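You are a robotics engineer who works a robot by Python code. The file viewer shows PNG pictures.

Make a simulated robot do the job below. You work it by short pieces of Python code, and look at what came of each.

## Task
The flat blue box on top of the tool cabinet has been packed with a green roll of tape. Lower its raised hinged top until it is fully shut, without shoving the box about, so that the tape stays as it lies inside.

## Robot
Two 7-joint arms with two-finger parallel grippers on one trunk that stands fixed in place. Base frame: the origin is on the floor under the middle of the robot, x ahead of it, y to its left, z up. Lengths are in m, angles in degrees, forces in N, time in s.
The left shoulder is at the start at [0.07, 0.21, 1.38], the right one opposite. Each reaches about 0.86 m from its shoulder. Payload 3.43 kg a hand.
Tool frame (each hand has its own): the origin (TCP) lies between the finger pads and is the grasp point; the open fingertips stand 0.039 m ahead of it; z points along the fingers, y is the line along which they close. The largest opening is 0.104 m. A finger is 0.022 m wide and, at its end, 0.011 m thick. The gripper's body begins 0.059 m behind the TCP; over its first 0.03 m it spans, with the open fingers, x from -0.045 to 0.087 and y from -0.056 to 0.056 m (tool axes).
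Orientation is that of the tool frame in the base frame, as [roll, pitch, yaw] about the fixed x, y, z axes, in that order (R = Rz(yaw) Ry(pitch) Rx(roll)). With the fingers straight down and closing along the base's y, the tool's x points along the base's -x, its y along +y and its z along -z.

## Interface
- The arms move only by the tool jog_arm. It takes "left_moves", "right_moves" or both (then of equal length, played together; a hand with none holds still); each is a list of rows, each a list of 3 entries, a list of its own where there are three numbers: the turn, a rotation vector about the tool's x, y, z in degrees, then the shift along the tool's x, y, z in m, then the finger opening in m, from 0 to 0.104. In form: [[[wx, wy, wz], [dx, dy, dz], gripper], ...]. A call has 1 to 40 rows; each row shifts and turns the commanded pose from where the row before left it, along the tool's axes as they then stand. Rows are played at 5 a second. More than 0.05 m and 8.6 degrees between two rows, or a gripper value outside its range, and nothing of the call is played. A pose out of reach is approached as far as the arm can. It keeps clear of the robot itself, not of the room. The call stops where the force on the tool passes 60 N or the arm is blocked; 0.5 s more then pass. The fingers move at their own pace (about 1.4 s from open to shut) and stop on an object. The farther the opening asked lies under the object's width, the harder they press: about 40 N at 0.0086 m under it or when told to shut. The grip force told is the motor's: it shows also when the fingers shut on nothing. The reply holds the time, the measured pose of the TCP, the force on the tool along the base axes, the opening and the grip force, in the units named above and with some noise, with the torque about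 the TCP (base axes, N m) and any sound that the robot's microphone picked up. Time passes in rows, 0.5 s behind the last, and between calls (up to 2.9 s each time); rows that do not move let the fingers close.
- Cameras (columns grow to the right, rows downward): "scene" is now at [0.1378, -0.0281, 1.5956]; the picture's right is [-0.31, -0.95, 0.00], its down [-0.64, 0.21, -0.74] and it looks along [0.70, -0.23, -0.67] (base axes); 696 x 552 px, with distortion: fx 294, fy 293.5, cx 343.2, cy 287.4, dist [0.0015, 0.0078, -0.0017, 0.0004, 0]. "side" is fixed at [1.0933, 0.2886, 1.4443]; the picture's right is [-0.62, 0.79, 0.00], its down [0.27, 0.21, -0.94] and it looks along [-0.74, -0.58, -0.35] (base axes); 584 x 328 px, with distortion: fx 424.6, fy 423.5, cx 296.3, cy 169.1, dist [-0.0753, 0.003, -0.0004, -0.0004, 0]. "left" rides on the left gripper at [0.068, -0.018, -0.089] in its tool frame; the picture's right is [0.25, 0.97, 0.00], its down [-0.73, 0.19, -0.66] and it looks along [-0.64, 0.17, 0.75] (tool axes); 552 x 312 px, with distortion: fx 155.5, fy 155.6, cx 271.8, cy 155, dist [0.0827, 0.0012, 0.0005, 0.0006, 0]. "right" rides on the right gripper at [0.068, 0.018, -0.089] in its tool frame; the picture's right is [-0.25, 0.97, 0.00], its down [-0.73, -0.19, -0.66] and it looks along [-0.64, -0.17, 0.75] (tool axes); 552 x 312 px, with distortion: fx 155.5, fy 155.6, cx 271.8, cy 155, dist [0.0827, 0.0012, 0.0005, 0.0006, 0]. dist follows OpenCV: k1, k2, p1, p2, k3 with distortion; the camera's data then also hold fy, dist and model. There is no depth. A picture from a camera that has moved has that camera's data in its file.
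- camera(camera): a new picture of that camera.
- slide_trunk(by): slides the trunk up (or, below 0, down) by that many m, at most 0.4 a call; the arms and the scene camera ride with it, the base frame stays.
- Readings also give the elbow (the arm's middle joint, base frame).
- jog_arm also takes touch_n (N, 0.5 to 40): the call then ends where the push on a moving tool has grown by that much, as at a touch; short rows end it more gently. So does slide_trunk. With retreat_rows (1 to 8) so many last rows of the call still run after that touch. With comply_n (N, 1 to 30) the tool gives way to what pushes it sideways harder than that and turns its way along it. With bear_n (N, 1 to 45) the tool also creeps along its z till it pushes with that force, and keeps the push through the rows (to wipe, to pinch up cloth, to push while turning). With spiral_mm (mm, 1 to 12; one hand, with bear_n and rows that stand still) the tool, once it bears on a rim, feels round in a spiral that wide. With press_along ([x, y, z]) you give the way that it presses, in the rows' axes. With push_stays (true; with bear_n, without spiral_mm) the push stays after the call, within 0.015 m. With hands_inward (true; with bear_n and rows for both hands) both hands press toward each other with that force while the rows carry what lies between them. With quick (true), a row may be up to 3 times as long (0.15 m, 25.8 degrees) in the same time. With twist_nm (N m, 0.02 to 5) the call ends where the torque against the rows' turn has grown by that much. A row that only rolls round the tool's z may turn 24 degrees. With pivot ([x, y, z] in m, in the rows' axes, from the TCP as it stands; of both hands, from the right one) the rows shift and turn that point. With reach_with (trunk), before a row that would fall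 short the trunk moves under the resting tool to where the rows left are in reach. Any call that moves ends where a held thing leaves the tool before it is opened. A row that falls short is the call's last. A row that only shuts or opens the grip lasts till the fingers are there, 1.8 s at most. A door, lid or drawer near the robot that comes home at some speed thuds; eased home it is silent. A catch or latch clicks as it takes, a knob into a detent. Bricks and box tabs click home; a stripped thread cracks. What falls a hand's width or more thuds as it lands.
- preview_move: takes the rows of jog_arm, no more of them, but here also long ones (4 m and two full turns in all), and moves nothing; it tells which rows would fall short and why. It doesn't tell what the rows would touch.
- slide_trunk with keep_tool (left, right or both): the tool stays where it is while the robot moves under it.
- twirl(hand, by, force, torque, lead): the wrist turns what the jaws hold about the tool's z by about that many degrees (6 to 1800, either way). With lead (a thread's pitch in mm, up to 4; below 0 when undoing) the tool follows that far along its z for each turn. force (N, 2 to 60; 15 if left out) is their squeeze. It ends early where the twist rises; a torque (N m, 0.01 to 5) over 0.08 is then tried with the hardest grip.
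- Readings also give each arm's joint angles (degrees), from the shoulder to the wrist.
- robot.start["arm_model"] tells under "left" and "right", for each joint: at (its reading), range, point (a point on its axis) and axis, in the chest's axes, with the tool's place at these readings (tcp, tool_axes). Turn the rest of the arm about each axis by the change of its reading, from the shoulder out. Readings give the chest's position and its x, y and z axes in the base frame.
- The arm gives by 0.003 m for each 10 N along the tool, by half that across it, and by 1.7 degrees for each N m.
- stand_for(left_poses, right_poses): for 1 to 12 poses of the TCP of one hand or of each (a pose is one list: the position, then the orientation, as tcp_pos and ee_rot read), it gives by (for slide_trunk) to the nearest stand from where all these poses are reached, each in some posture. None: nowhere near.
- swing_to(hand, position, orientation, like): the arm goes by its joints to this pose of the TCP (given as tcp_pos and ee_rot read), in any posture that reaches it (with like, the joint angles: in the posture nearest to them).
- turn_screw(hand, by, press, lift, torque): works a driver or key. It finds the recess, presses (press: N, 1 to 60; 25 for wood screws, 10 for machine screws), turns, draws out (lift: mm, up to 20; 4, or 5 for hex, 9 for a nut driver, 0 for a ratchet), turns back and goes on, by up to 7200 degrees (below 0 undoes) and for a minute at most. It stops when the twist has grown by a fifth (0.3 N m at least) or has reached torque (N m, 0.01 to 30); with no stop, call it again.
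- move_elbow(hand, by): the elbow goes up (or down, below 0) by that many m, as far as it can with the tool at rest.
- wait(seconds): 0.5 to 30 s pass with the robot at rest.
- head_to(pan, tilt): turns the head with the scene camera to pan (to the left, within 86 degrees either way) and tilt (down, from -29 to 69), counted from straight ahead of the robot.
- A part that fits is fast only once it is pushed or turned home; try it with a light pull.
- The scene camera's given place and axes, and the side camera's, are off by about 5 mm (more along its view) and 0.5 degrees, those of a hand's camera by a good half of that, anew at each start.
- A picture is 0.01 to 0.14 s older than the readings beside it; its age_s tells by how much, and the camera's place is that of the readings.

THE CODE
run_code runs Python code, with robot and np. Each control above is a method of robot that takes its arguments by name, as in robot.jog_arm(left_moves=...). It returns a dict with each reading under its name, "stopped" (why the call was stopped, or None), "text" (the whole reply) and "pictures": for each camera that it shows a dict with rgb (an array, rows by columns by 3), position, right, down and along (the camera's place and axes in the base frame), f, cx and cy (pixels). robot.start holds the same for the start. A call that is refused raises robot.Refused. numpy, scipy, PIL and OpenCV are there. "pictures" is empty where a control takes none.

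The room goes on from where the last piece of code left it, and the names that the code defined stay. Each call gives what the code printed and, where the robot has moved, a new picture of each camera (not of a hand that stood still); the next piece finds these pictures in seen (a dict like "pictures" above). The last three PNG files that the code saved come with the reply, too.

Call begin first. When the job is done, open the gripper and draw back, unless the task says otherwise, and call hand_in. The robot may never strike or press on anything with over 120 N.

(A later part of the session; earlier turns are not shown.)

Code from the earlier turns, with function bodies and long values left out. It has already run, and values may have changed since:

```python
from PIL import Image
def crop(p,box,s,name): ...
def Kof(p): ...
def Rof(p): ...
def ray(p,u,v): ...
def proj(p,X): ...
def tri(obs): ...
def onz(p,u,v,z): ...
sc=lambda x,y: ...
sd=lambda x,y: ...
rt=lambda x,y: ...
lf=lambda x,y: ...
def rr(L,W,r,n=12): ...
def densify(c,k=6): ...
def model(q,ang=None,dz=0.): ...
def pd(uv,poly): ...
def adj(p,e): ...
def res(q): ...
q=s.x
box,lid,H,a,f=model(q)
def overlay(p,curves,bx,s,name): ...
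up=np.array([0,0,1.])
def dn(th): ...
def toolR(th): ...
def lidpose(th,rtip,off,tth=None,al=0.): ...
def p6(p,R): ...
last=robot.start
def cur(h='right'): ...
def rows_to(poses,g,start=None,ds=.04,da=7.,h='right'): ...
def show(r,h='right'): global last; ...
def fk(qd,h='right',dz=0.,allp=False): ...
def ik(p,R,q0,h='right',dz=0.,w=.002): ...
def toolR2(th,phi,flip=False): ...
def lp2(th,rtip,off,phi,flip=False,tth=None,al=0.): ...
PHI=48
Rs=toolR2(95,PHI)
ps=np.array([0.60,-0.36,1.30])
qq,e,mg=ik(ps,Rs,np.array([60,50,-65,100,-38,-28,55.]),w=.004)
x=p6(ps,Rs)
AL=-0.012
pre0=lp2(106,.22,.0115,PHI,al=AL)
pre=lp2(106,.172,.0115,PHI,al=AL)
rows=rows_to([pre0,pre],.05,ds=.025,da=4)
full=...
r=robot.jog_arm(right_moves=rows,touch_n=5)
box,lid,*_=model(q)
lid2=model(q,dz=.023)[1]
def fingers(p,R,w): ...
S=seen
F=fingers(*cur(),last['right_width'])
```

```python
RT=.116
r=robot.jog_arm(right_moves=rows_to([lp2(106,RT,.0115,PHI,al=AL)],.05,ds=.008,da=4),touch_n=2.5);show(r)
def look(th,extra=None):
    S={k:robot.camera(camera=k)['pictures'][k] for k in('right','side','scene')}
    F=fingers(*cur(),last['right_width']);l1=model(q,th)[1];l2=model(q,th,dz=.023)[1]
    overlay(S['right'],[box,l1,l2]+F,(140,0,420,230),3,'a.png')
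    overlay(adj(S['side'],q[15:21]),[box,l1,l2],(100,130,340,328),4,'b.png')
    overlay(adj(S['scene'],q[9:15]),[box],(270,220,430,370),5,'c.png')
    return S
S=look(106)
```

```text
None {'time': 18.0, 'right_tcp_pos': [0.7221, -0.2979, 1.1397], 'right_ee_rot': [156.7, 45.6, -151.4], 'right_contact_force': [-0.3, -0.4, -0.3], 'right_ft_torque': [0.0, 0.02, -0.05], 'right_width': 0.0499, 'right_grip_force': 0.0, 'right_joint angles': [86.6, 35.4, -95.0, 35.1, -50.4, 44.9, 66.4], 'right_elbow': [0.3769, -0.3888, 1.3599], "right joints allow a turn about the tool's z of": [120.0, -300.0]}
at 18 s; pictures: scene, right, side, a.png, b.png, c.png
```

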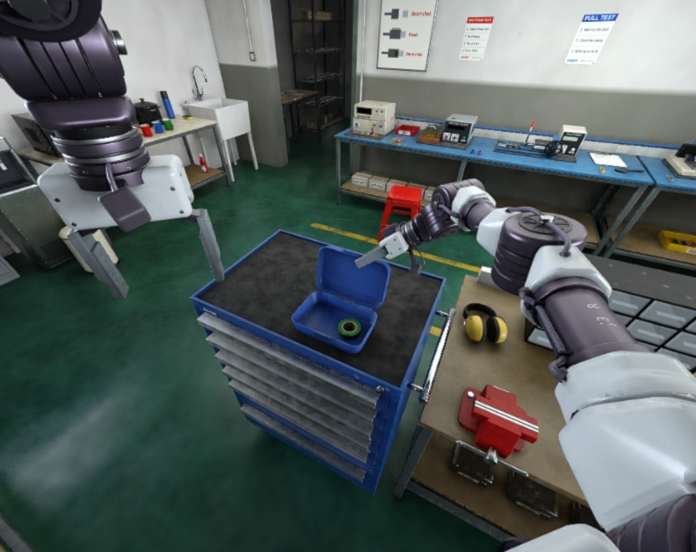

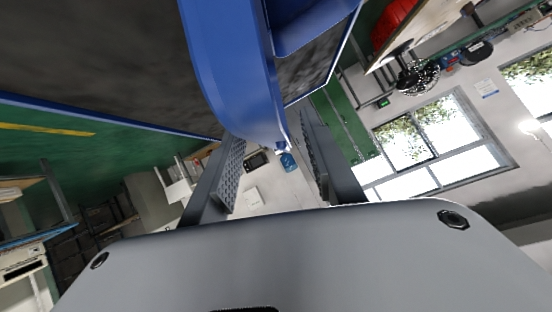

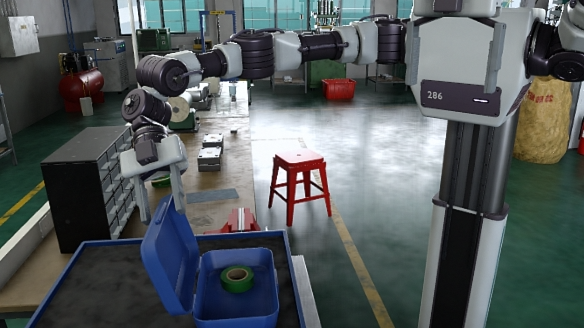

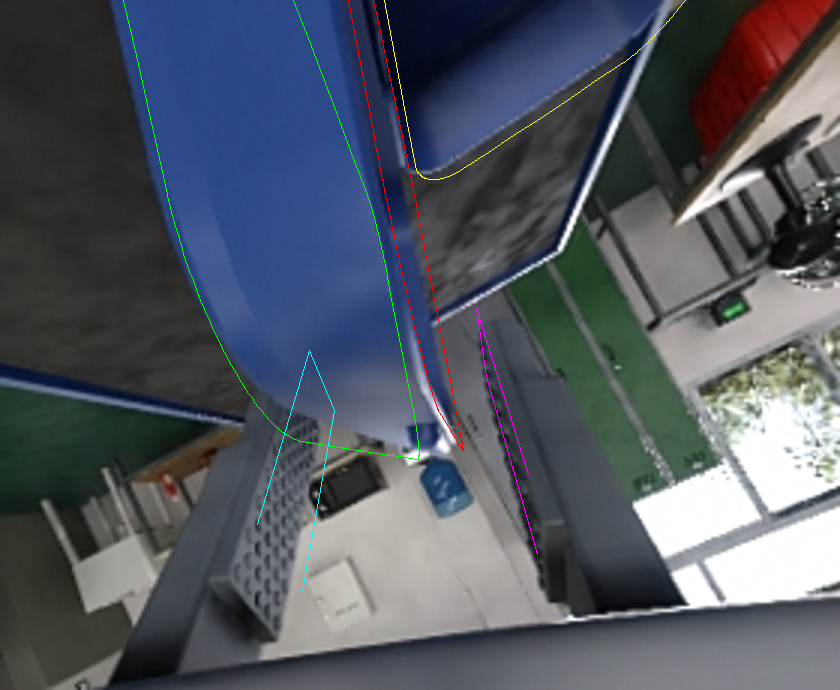

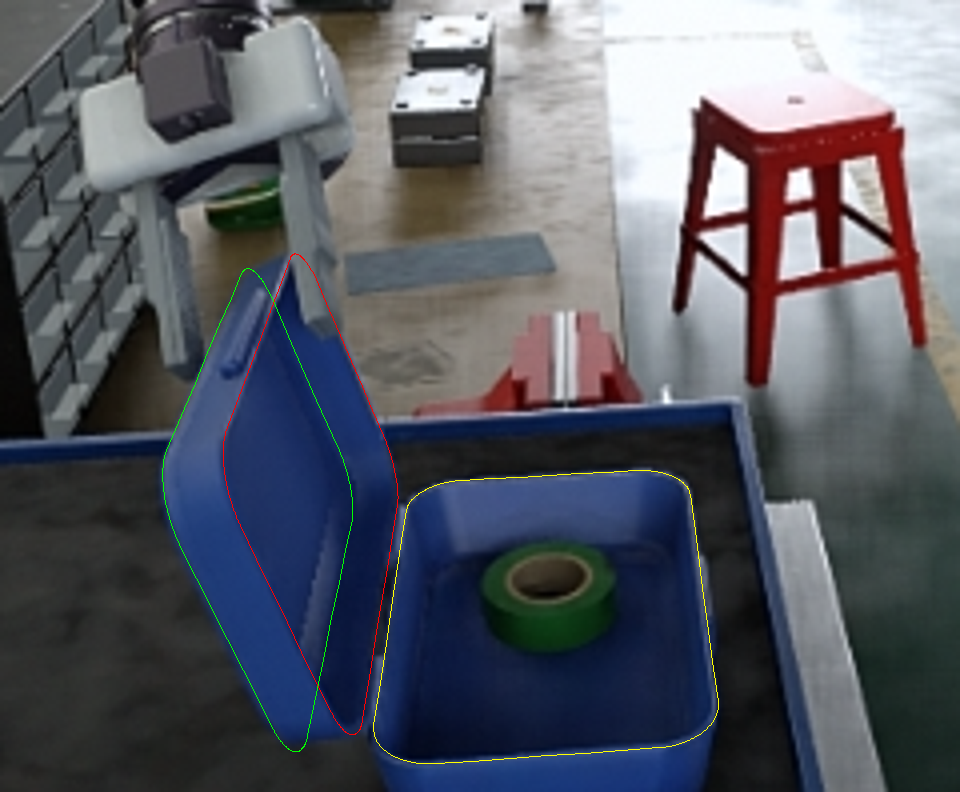

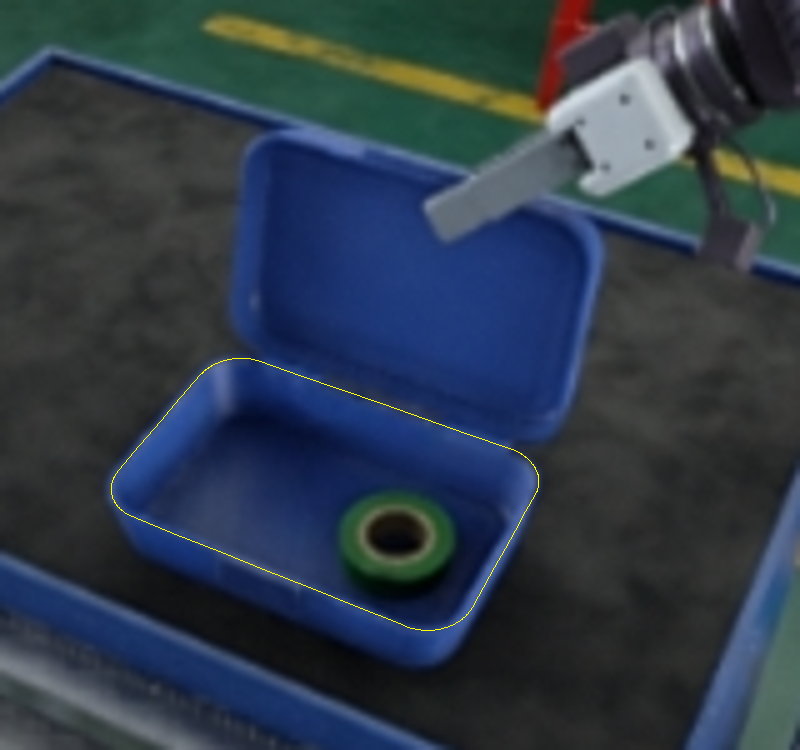

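```python
G=.037
rows=[[[0,0,0],[0,0,0],G]]*2+rows_to([lp2(t,RT,.0125,PHI,al=AL) for t in np.arange(104.5,77,-1.5)],G)
r=robot.jog_arm(right_moves=rows,touch_n=3);show(r);print(r['text'][-200:])
S=look(80)
```

```text
None {'time': 23.7, 'right_tcp_pos': [0.6723, -0.2487, 1.1521], 'right_ee_rot': [-162.1, 46.9, -121.8], 'right_contact_force': [0.1, -0.9, 0.1], 'right_ft_torque': [-0.01, 0.0, -0.02], 'right_width': 0.037, 'right_grip_force': 0.1, 'right_joint angles': [78.4, 53.6, -80.7, 90.2, -40.0, -5.8, 69.7], 'right_elbow': [0.3007, -0.4761, 1.3375], "right joints allow a turn about the tool's z of": [110.0, -260.0]}
0.0]
trunk travel left (down, up): [-0.875, 0.065]
chest position: [0.0059, -0.0014, 1.3773]
chest axes: [[1.0, 0.0, -0.0043], [0.0, 1.0, 0.0012], [0.0043, -0.0012, 1.0]]
head pan, tilt: [-17.9, 42.0]
at 24 s; pictures: scene, right, side, a.png, b.png, c.png
```

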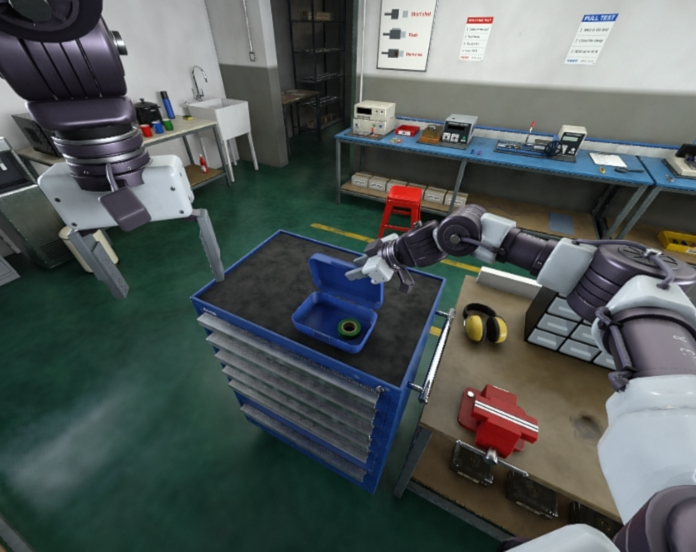

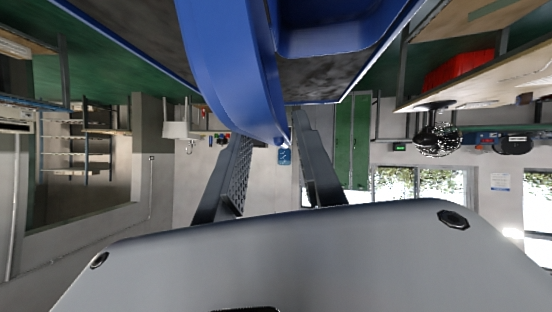

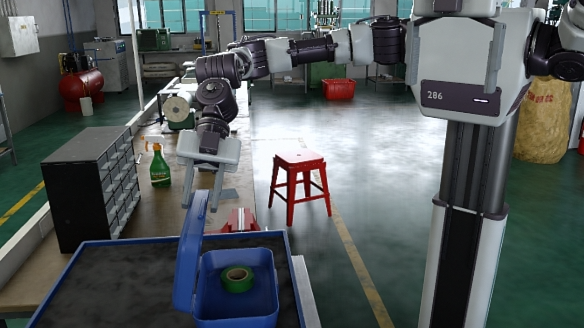

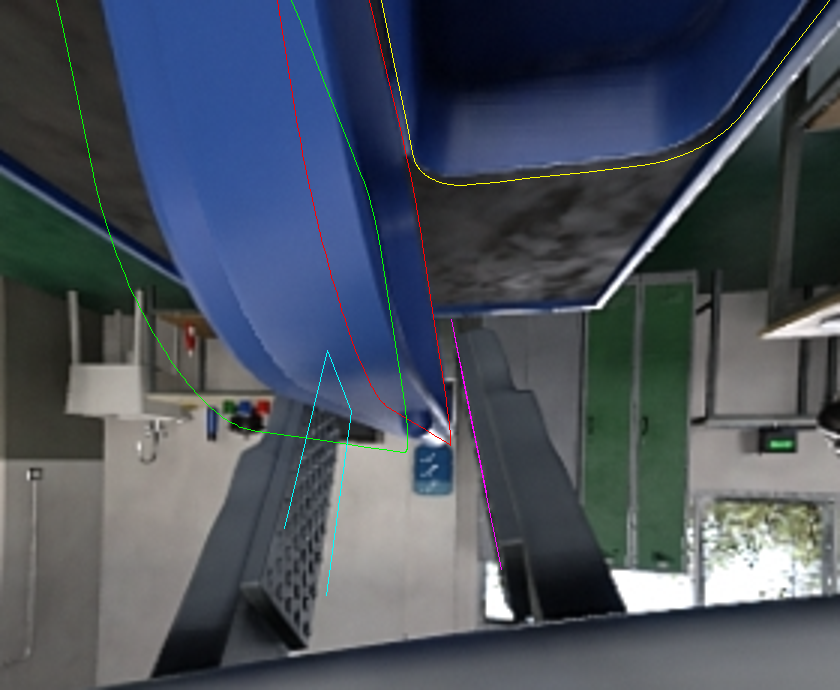

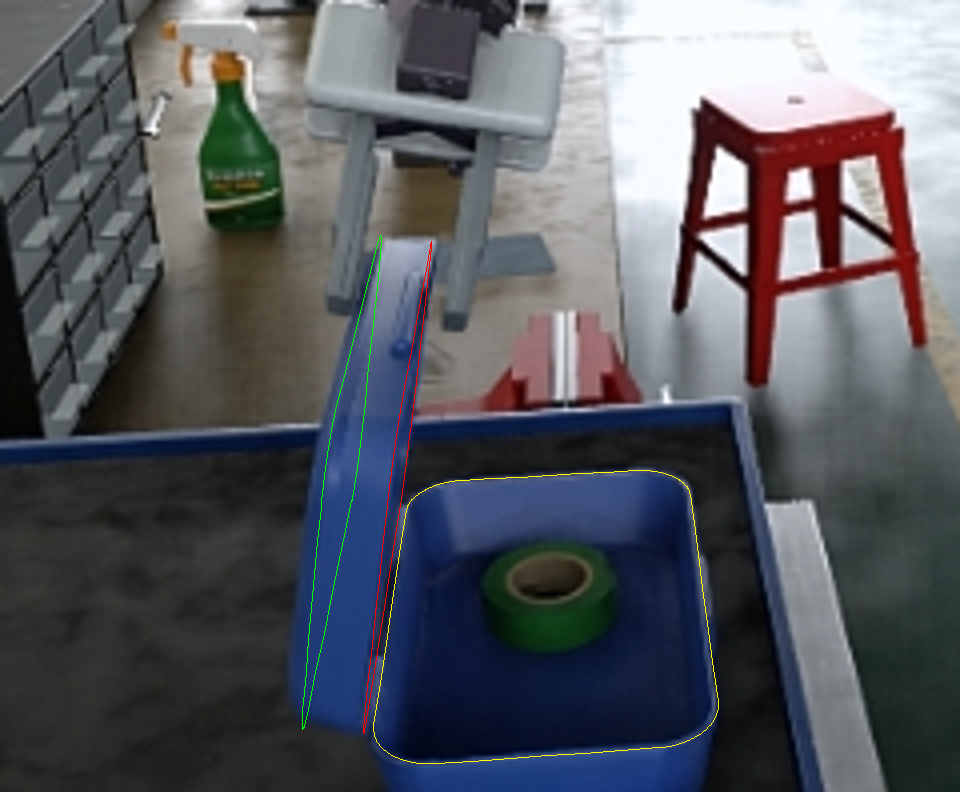

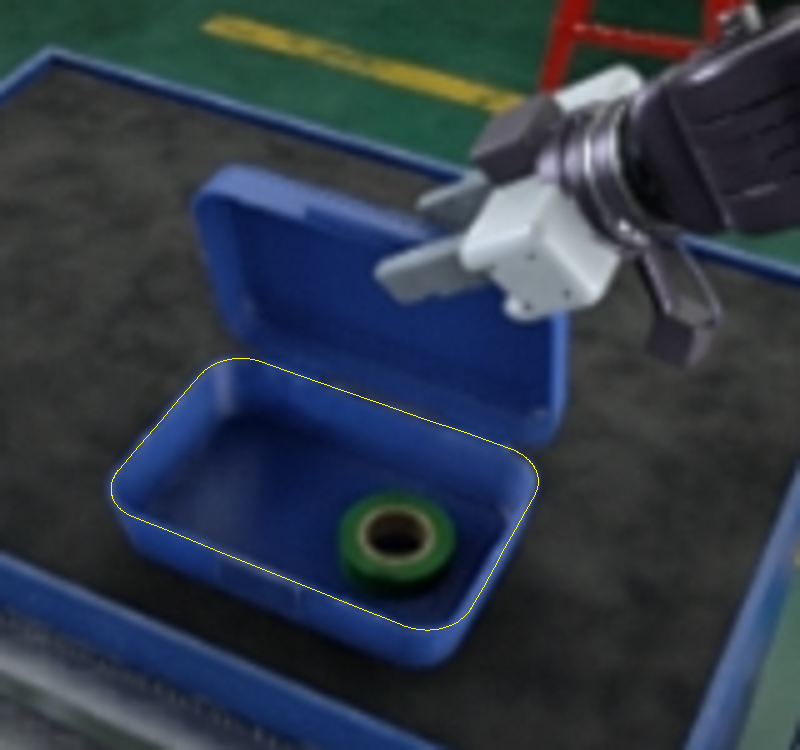

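```python
rows=rows_to([lp2(t,RT,.0125,PHI,al=AL) for t in np.arange(76,41,-1.7)],G)
r=robot.jog_arm(right_moves=rows,touch_n=3);show(r)
S=look(43)
```

```text
None {'time': 28.3, 'right_tcp_pos': [0.6182, -0.1947, 1.1104], 'right_ee_rot': [-121.2, 29.7, -95.1], 'right_contact_force': [-1.1, 0.0, -0.4], 'right_ft_torque': [0.0, -0.01, -0.02], 'right_width': 0.037, 'right_grip_force': 0.2, 'right_joint angles': [66.5, 53.1, -91.4, 114.1, -3.4, -50.6, 32.3], 'right_elbow': [0.2872, -0.4734, 1.2834], "right joints allow a turn about the tool's z of": [210.0, -220.0]}
at 28 s; pictures: scene, right, side, a.png, b.png, c.png
```

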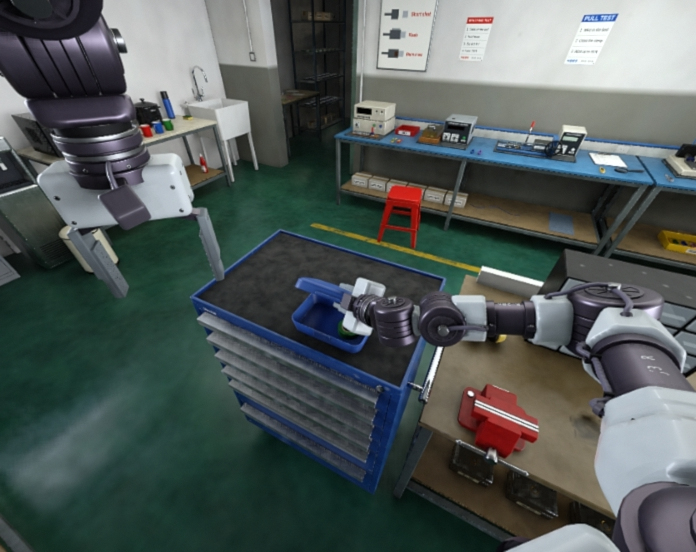

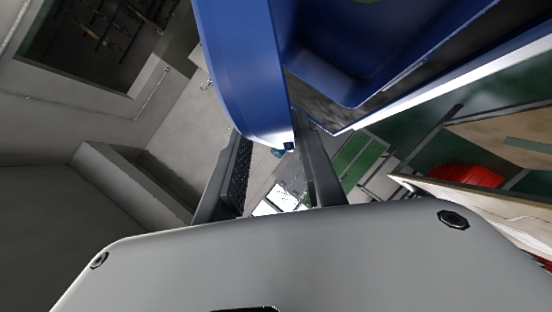

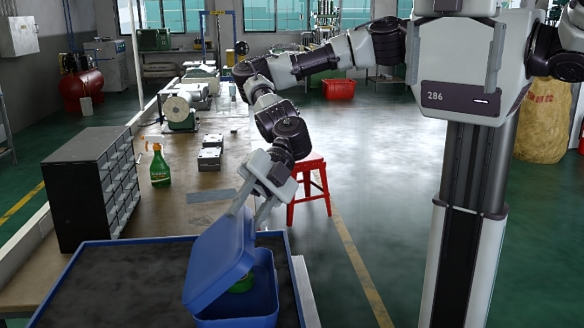

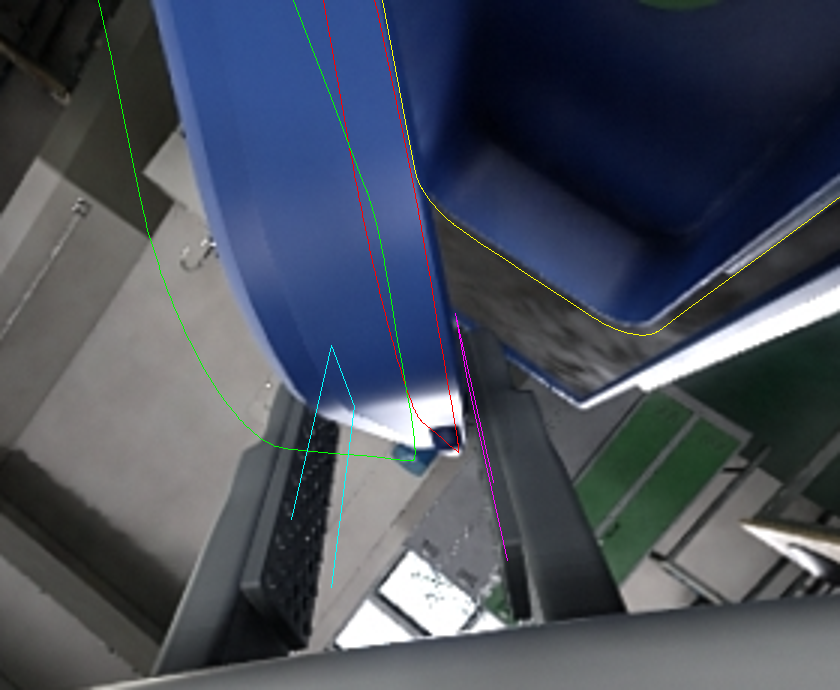

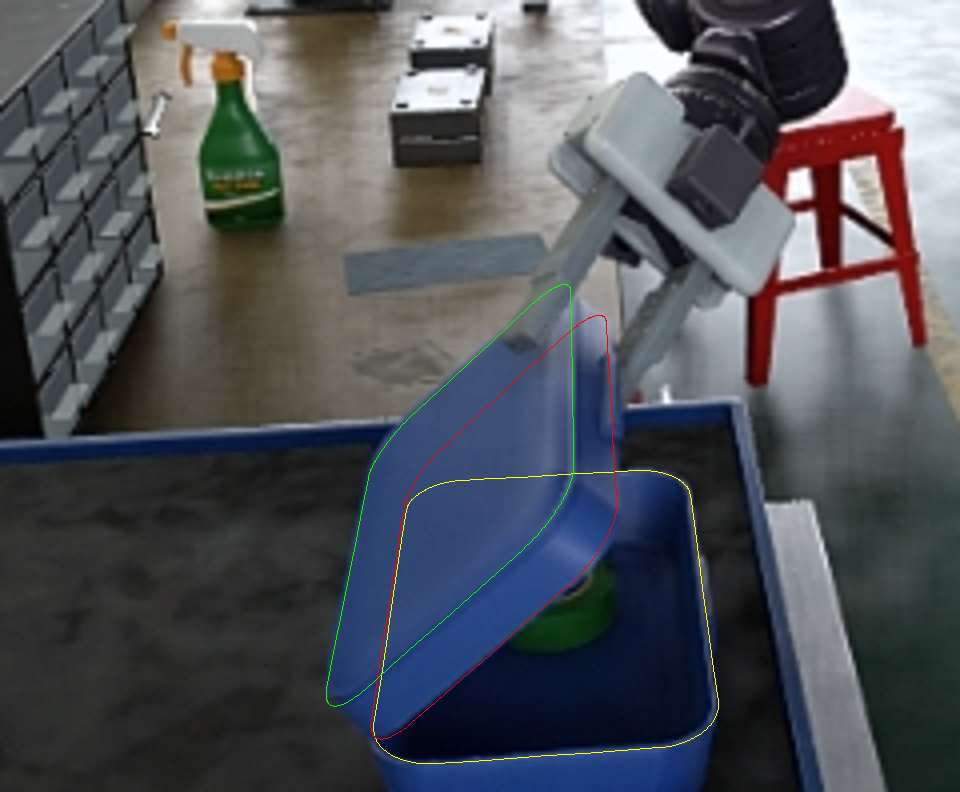

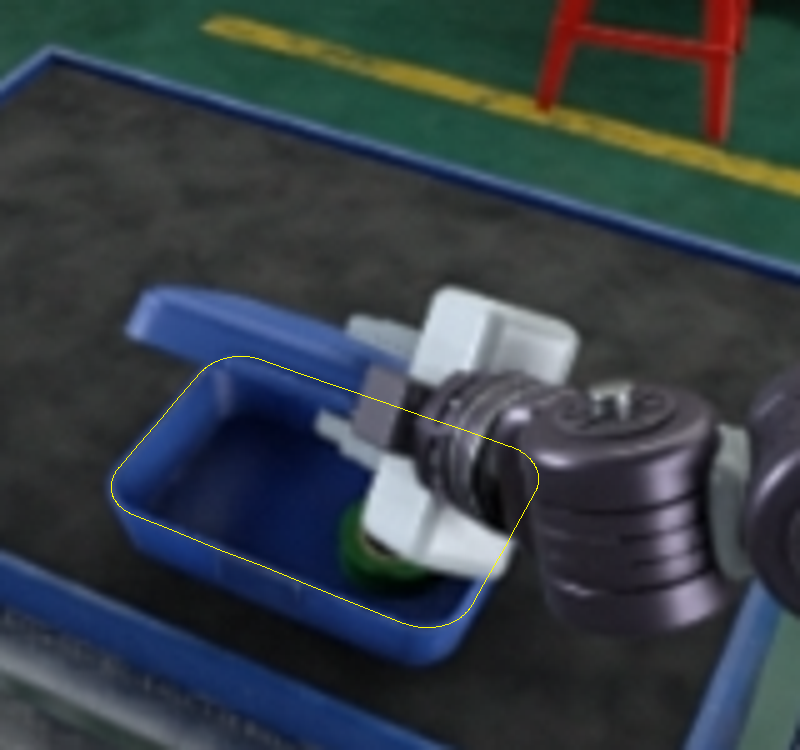

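```python
r=robot.jog_arm(right_moves=[[[0,0,0],[0,0,0],.056]]*5);show(r)
S=look(42.5)
```

```text
None {'time': 29.9, 'right_tcp_pos': [0.6194, -0.1952, 1.111], 'right_ee_rot': [-121.2, 29.8, -95.2], 'right_contact_force': [-0.3, -0.2, 0.4], 'right_mean force': [-0.21, 0.14, -0.19], 'right_ft_torque': [-0.01, -0.01, -0.03], 'right_width': 0.0559, 'right_grip_force': 0.2, 'right_joint angles': [66.6, 53.2, -91.3, 114.2, -3.7, -50.6, 32.6], 'right_elbow': [0.2879, -0.4766, 1.2825], "right joints allow a turn about the tool's z of": [210.0, -220.0]}
at 30 s; pictures: scene, right, side, a.png, b.png, c.png
```

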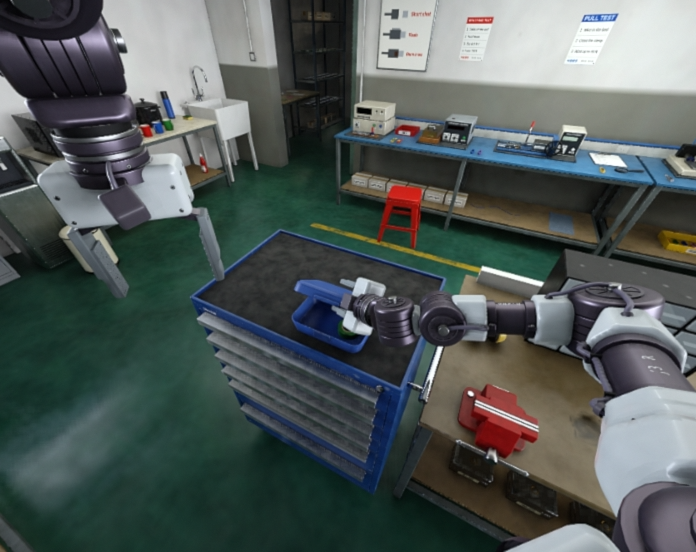

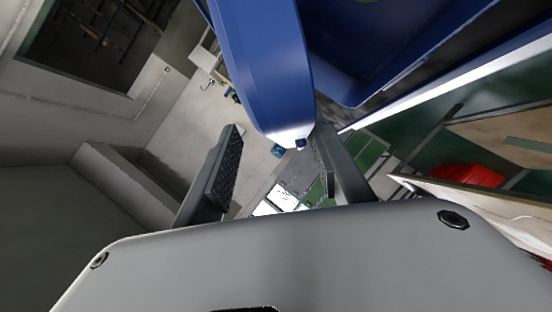

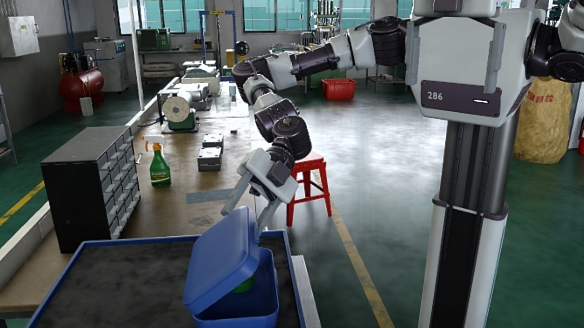

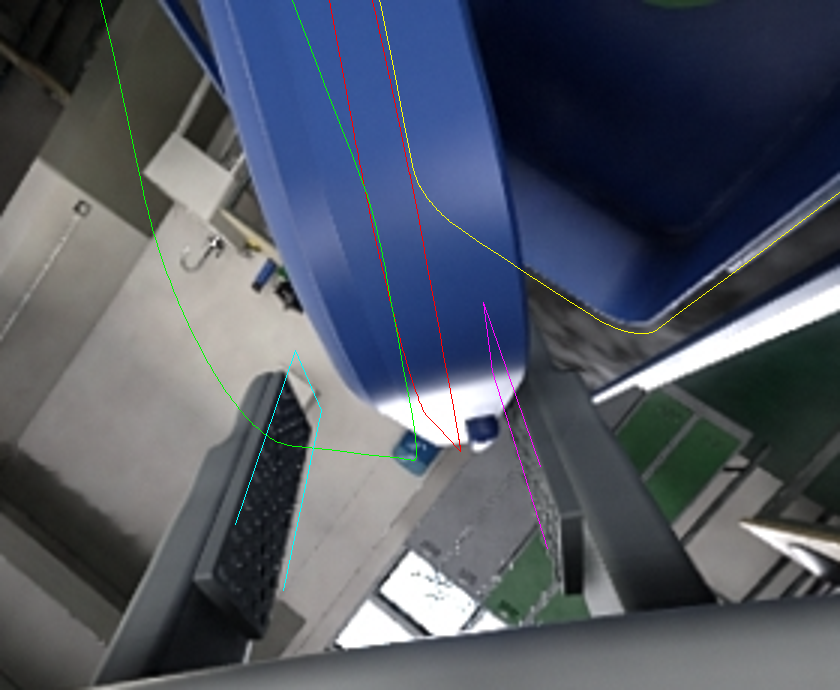

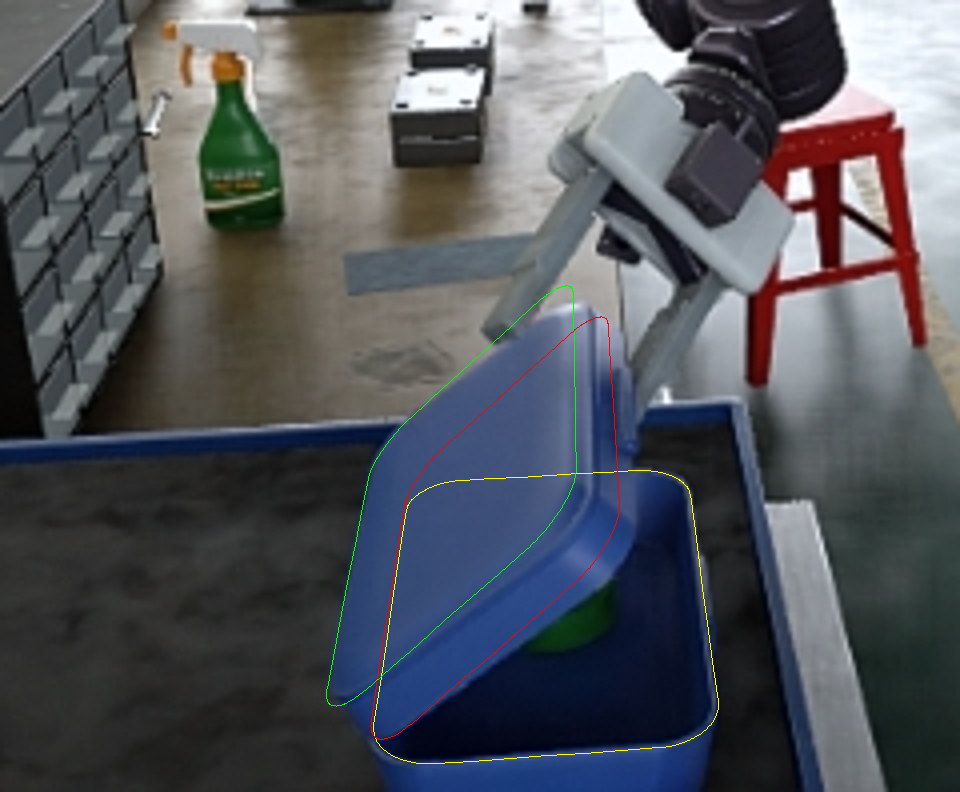

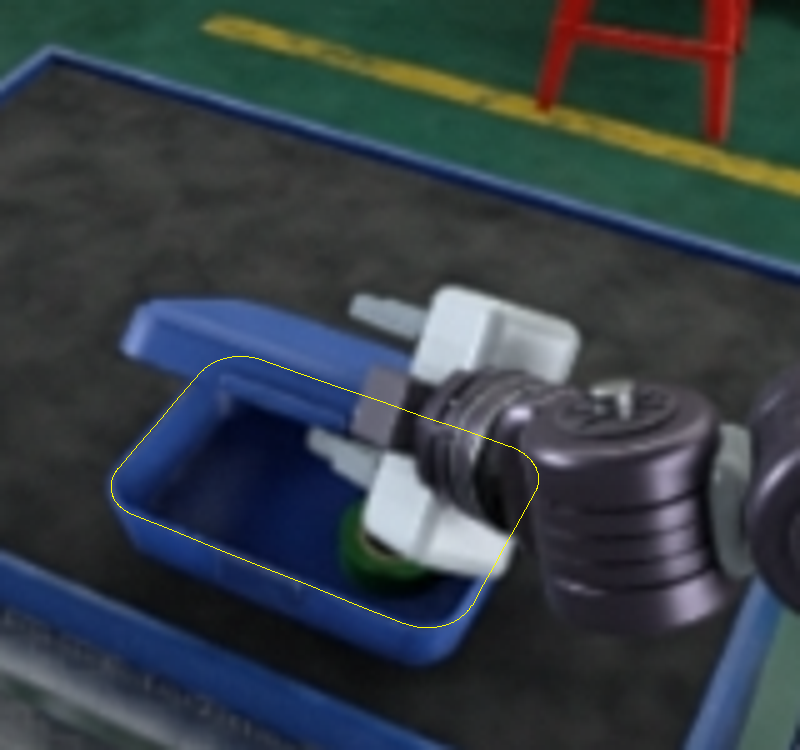

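```python
G=.056;TT=42
Rf=toolR2(TT,PHI)
apx=np.array([.011,G/2,.039])
def apex_now():
    p,R=cur();X=p+R@np.array([.011,last['right_width']/2,.039])-H;return np.array([X@f,X[2],X@a])
A0=apex_now();print(A0)
def apose(u,w,al=A0[2]): return H+f*u+up*w+a*al-Rf@apx,Rf
d42=np.array([np.cos(np.radians(TT)),np.sin(np.radians(TT))])
ths=np.linspace(35.5,16,16);ss=np.linspace(.031,.017,16)
path=[apose(*(.14*np.array([np.cos(np.radians(t)),np.sin(np.radians(t))])-s_*d42)) for t,s_ in zip(ths,ss)]
rows=rows_to(path,G)
print(robot.preview_move(right_moves=rows+rows_to([apose(.15,-.005)],G,start=path[-1]))['text'])
Sold=[S]
r=robot.jog_arm(right_moves=rows,touch_n=2.5);show(r);print(apex_now())
S=look(16);Sold.append(S)
```

```text
[ 0.08785463  0.05879027 -0.01843806]
every row is in reach
None {'time': 33.7, 'right_tcp_pos': [0.5942, -0.1703, 1.0818], 'right_ee_rot': [-121.3, 29.7, -95.2], 'right_contact_force': [-0.3, 0.2, -0.5], 'right_ft_torque': [-0.03, 0.0, -0.01], 'right_width': 0.0559, 'right_grip_force': 0.3, 'right_joint angles': [60.5, 50.0, -95.0, 115.1, 11.8, -54.3, 20.9], 'right_elbow': [0.2887, -0.4612, 1.2559], "right joints allow a turn about the tool's z of": [220.0, -220.0]}
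[ 0.12330253  0.02954017 -0.01855616]
at 34 s; pictures: scene, right, side, a.png, b.png, c.png
```

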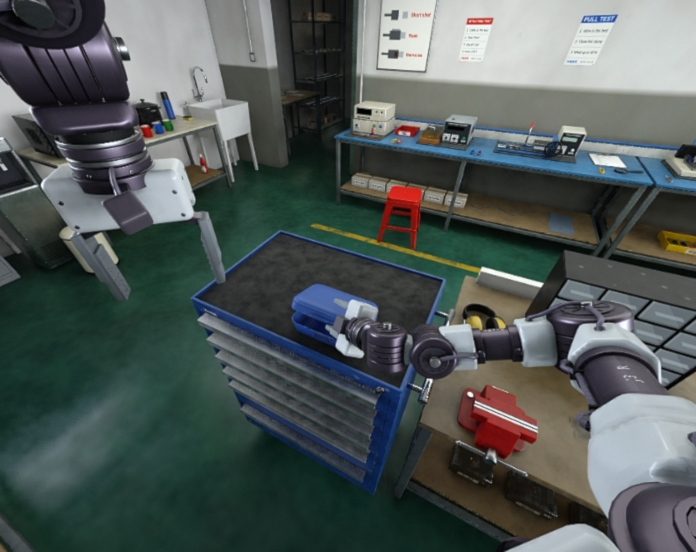

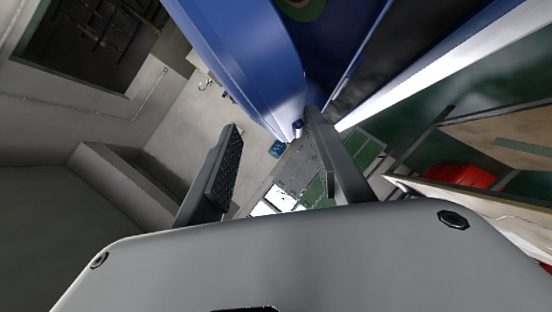

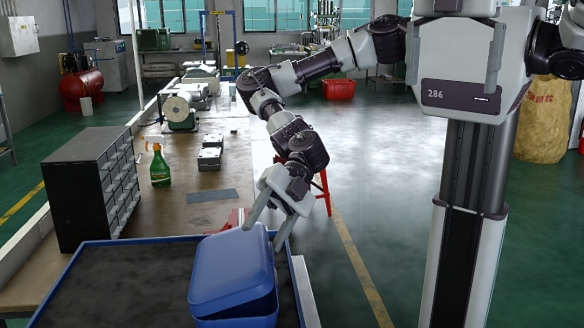

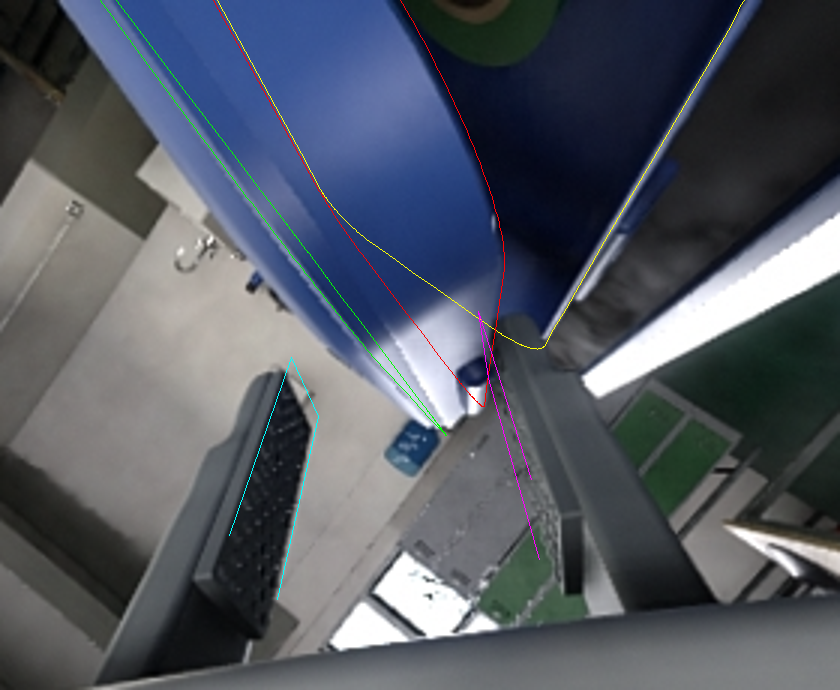

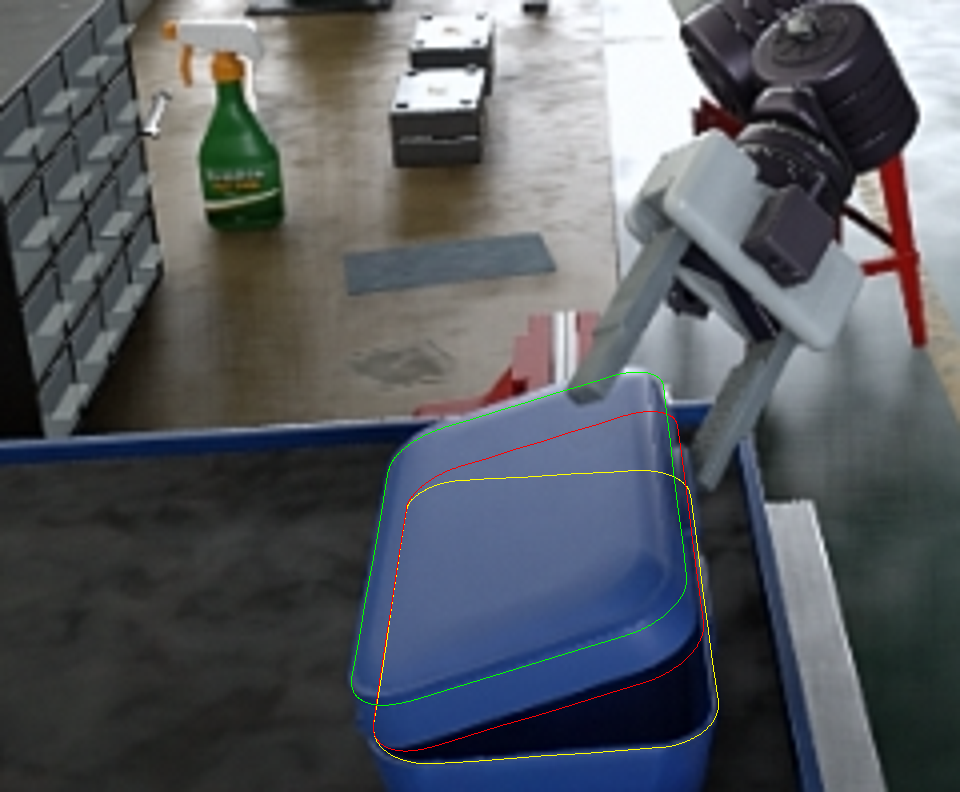

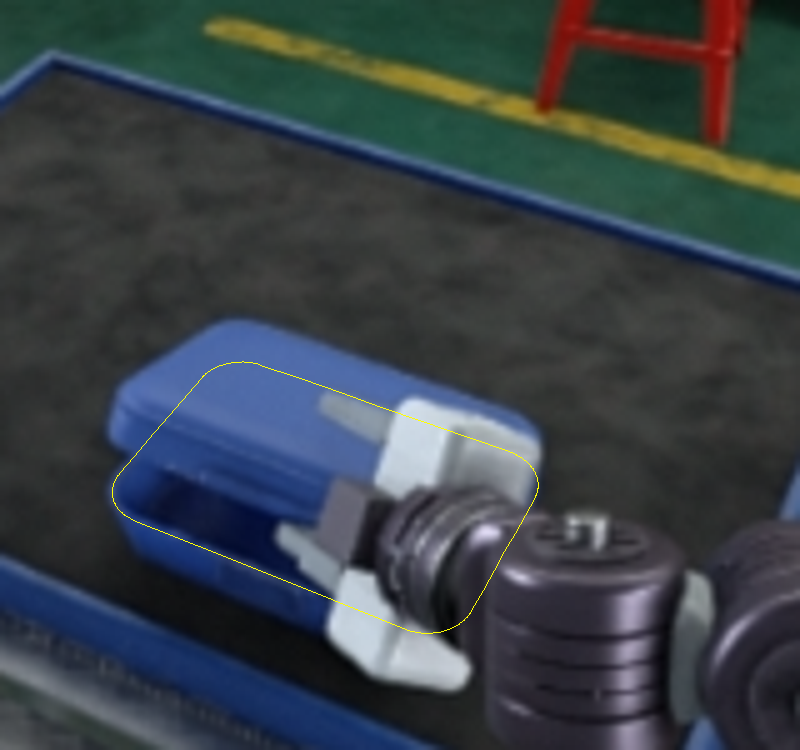

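```python
r=robot.jog_arm(right_moves=rows_to([apose(.1345,.0140)],G,ds=.0018),touch_n=2);show(r);print(apex_now())
S=look(7)
```

```text
None {'time': 36.4, 'right_tcp_pos': [0.5863, -0.1636, 1.0658], 'right_ee_rot': [-120.8, 29.7, -94.9], 'right_contact_force': [-0.4, -1.0, 0.0], 'right_ft_torque': [0.01, 0.03, -0.02], 'right_width': 0.0559, 'right_grip_force': 1.0, 'right_joint angles': [57.6, 48.5, -96.7, 114.8, 19.8, -54.8, 14.4], 'right_elbow': [0.2854, -0.4571, 1.2373], "right joints allow a turn about the tool's z of": [220.0, -210.0]}
[ 0.13339515  0.01368416 -0.01913184]
at 36 s; pictures: scene, right, side, a.png, b.png, c.png
```

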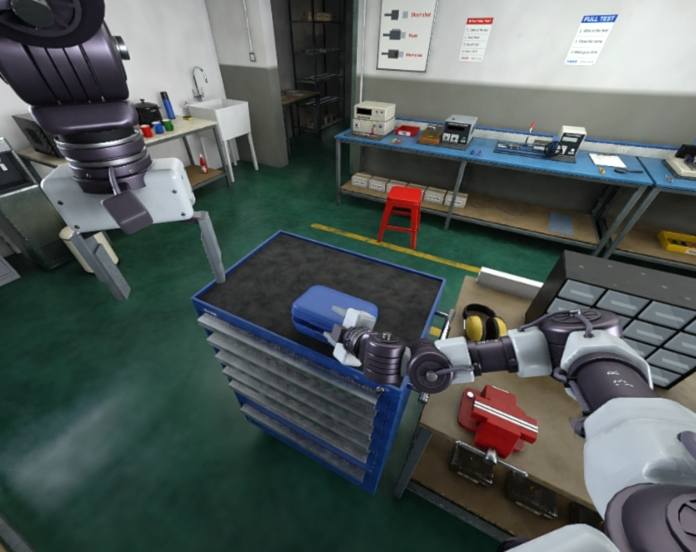

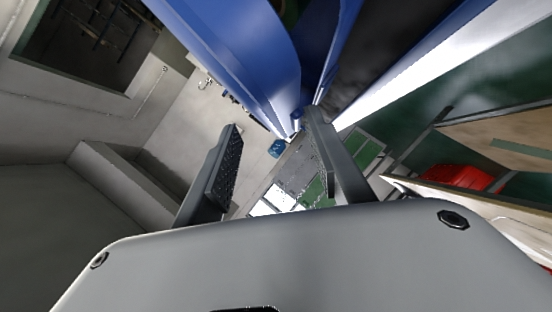

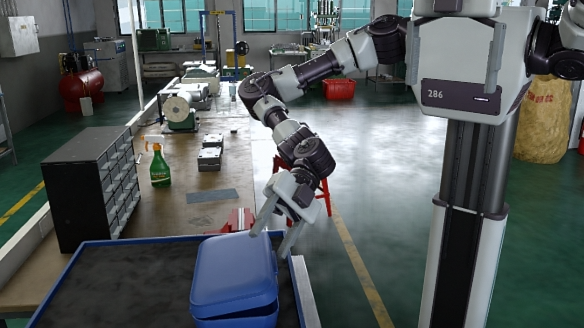

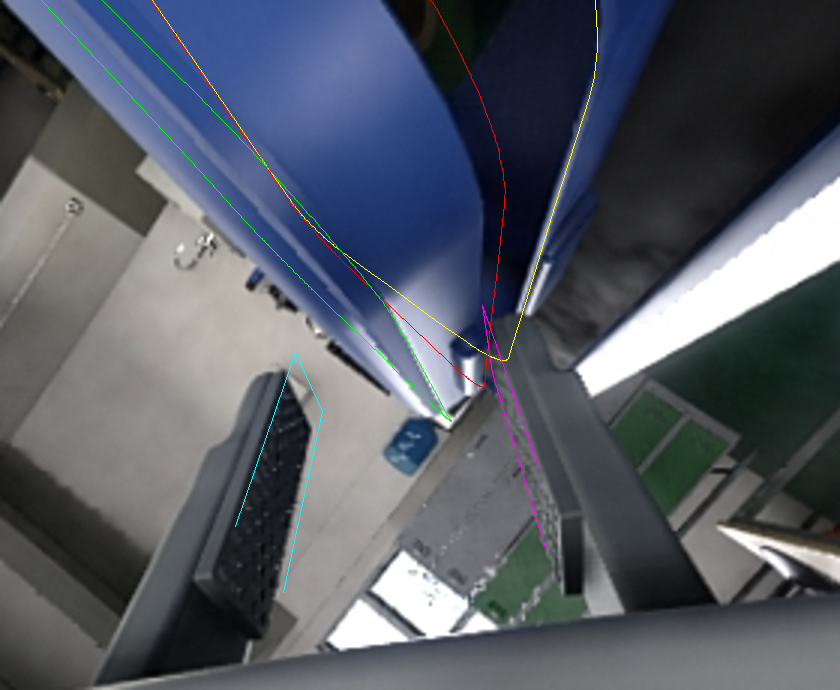

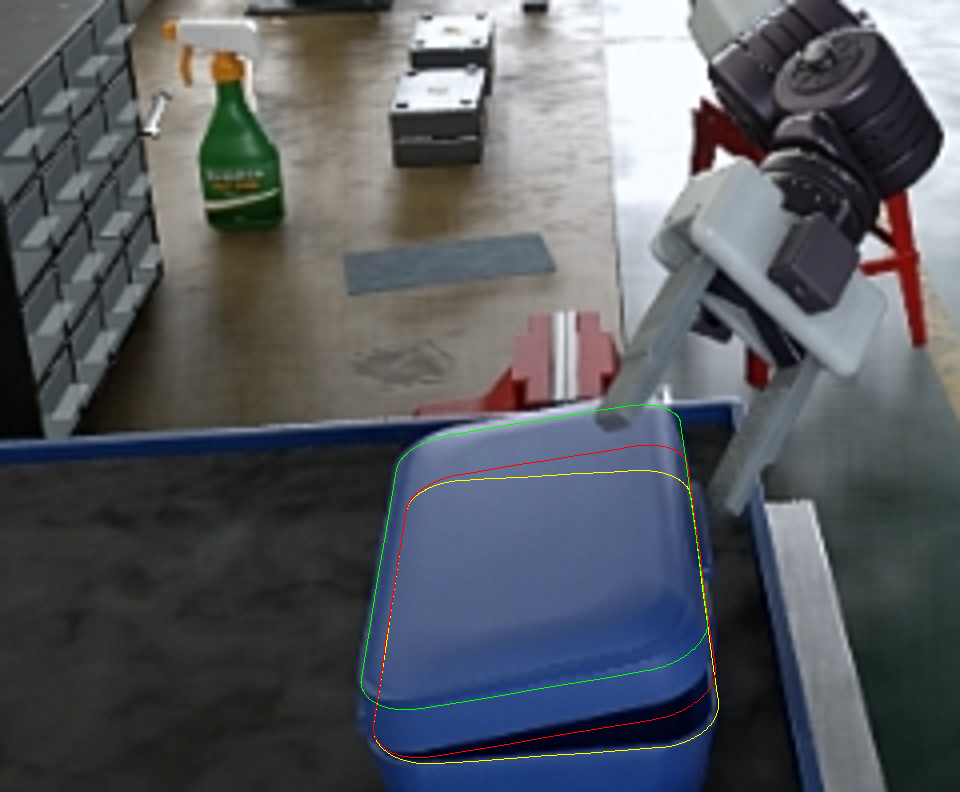

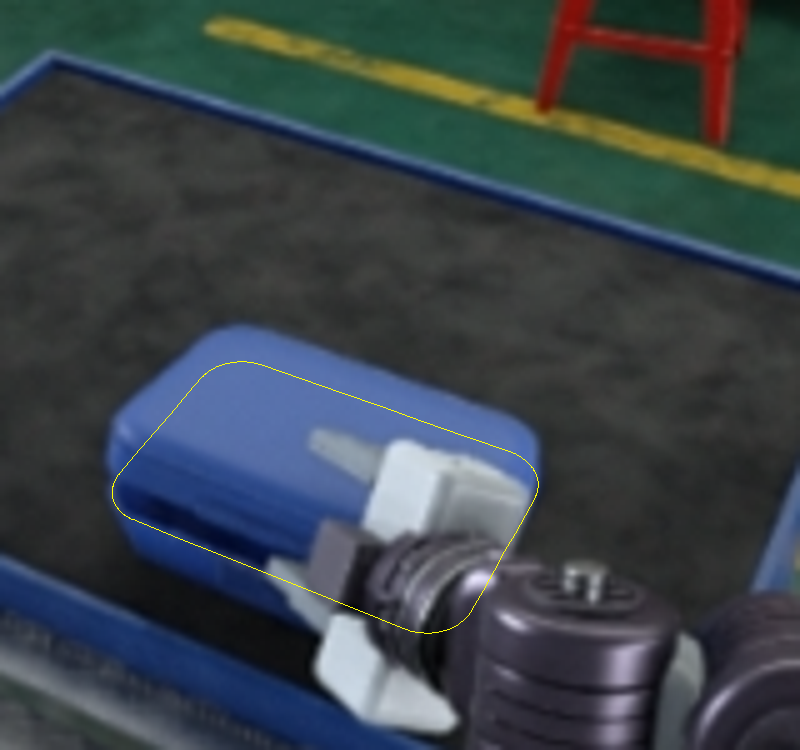

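```python
def zoom(p,bx,s,name,gam=.7):
    im=(255*(p['rgb']/255.)**gam).astype(np.uint8)
    Image.fromarray(im).crop(bx).resize(((bx[2]-bx[0])*s,(bx[3]-bx[1])*s),Image.BICUBIC).save(name)
zoom(S['right'],(265,50,355,150),10,'a.png')
zoom(S['side'],(245,225,315,305),12,'b.png')
```

```text
at 36 s; pictures: a.png, b.png
```

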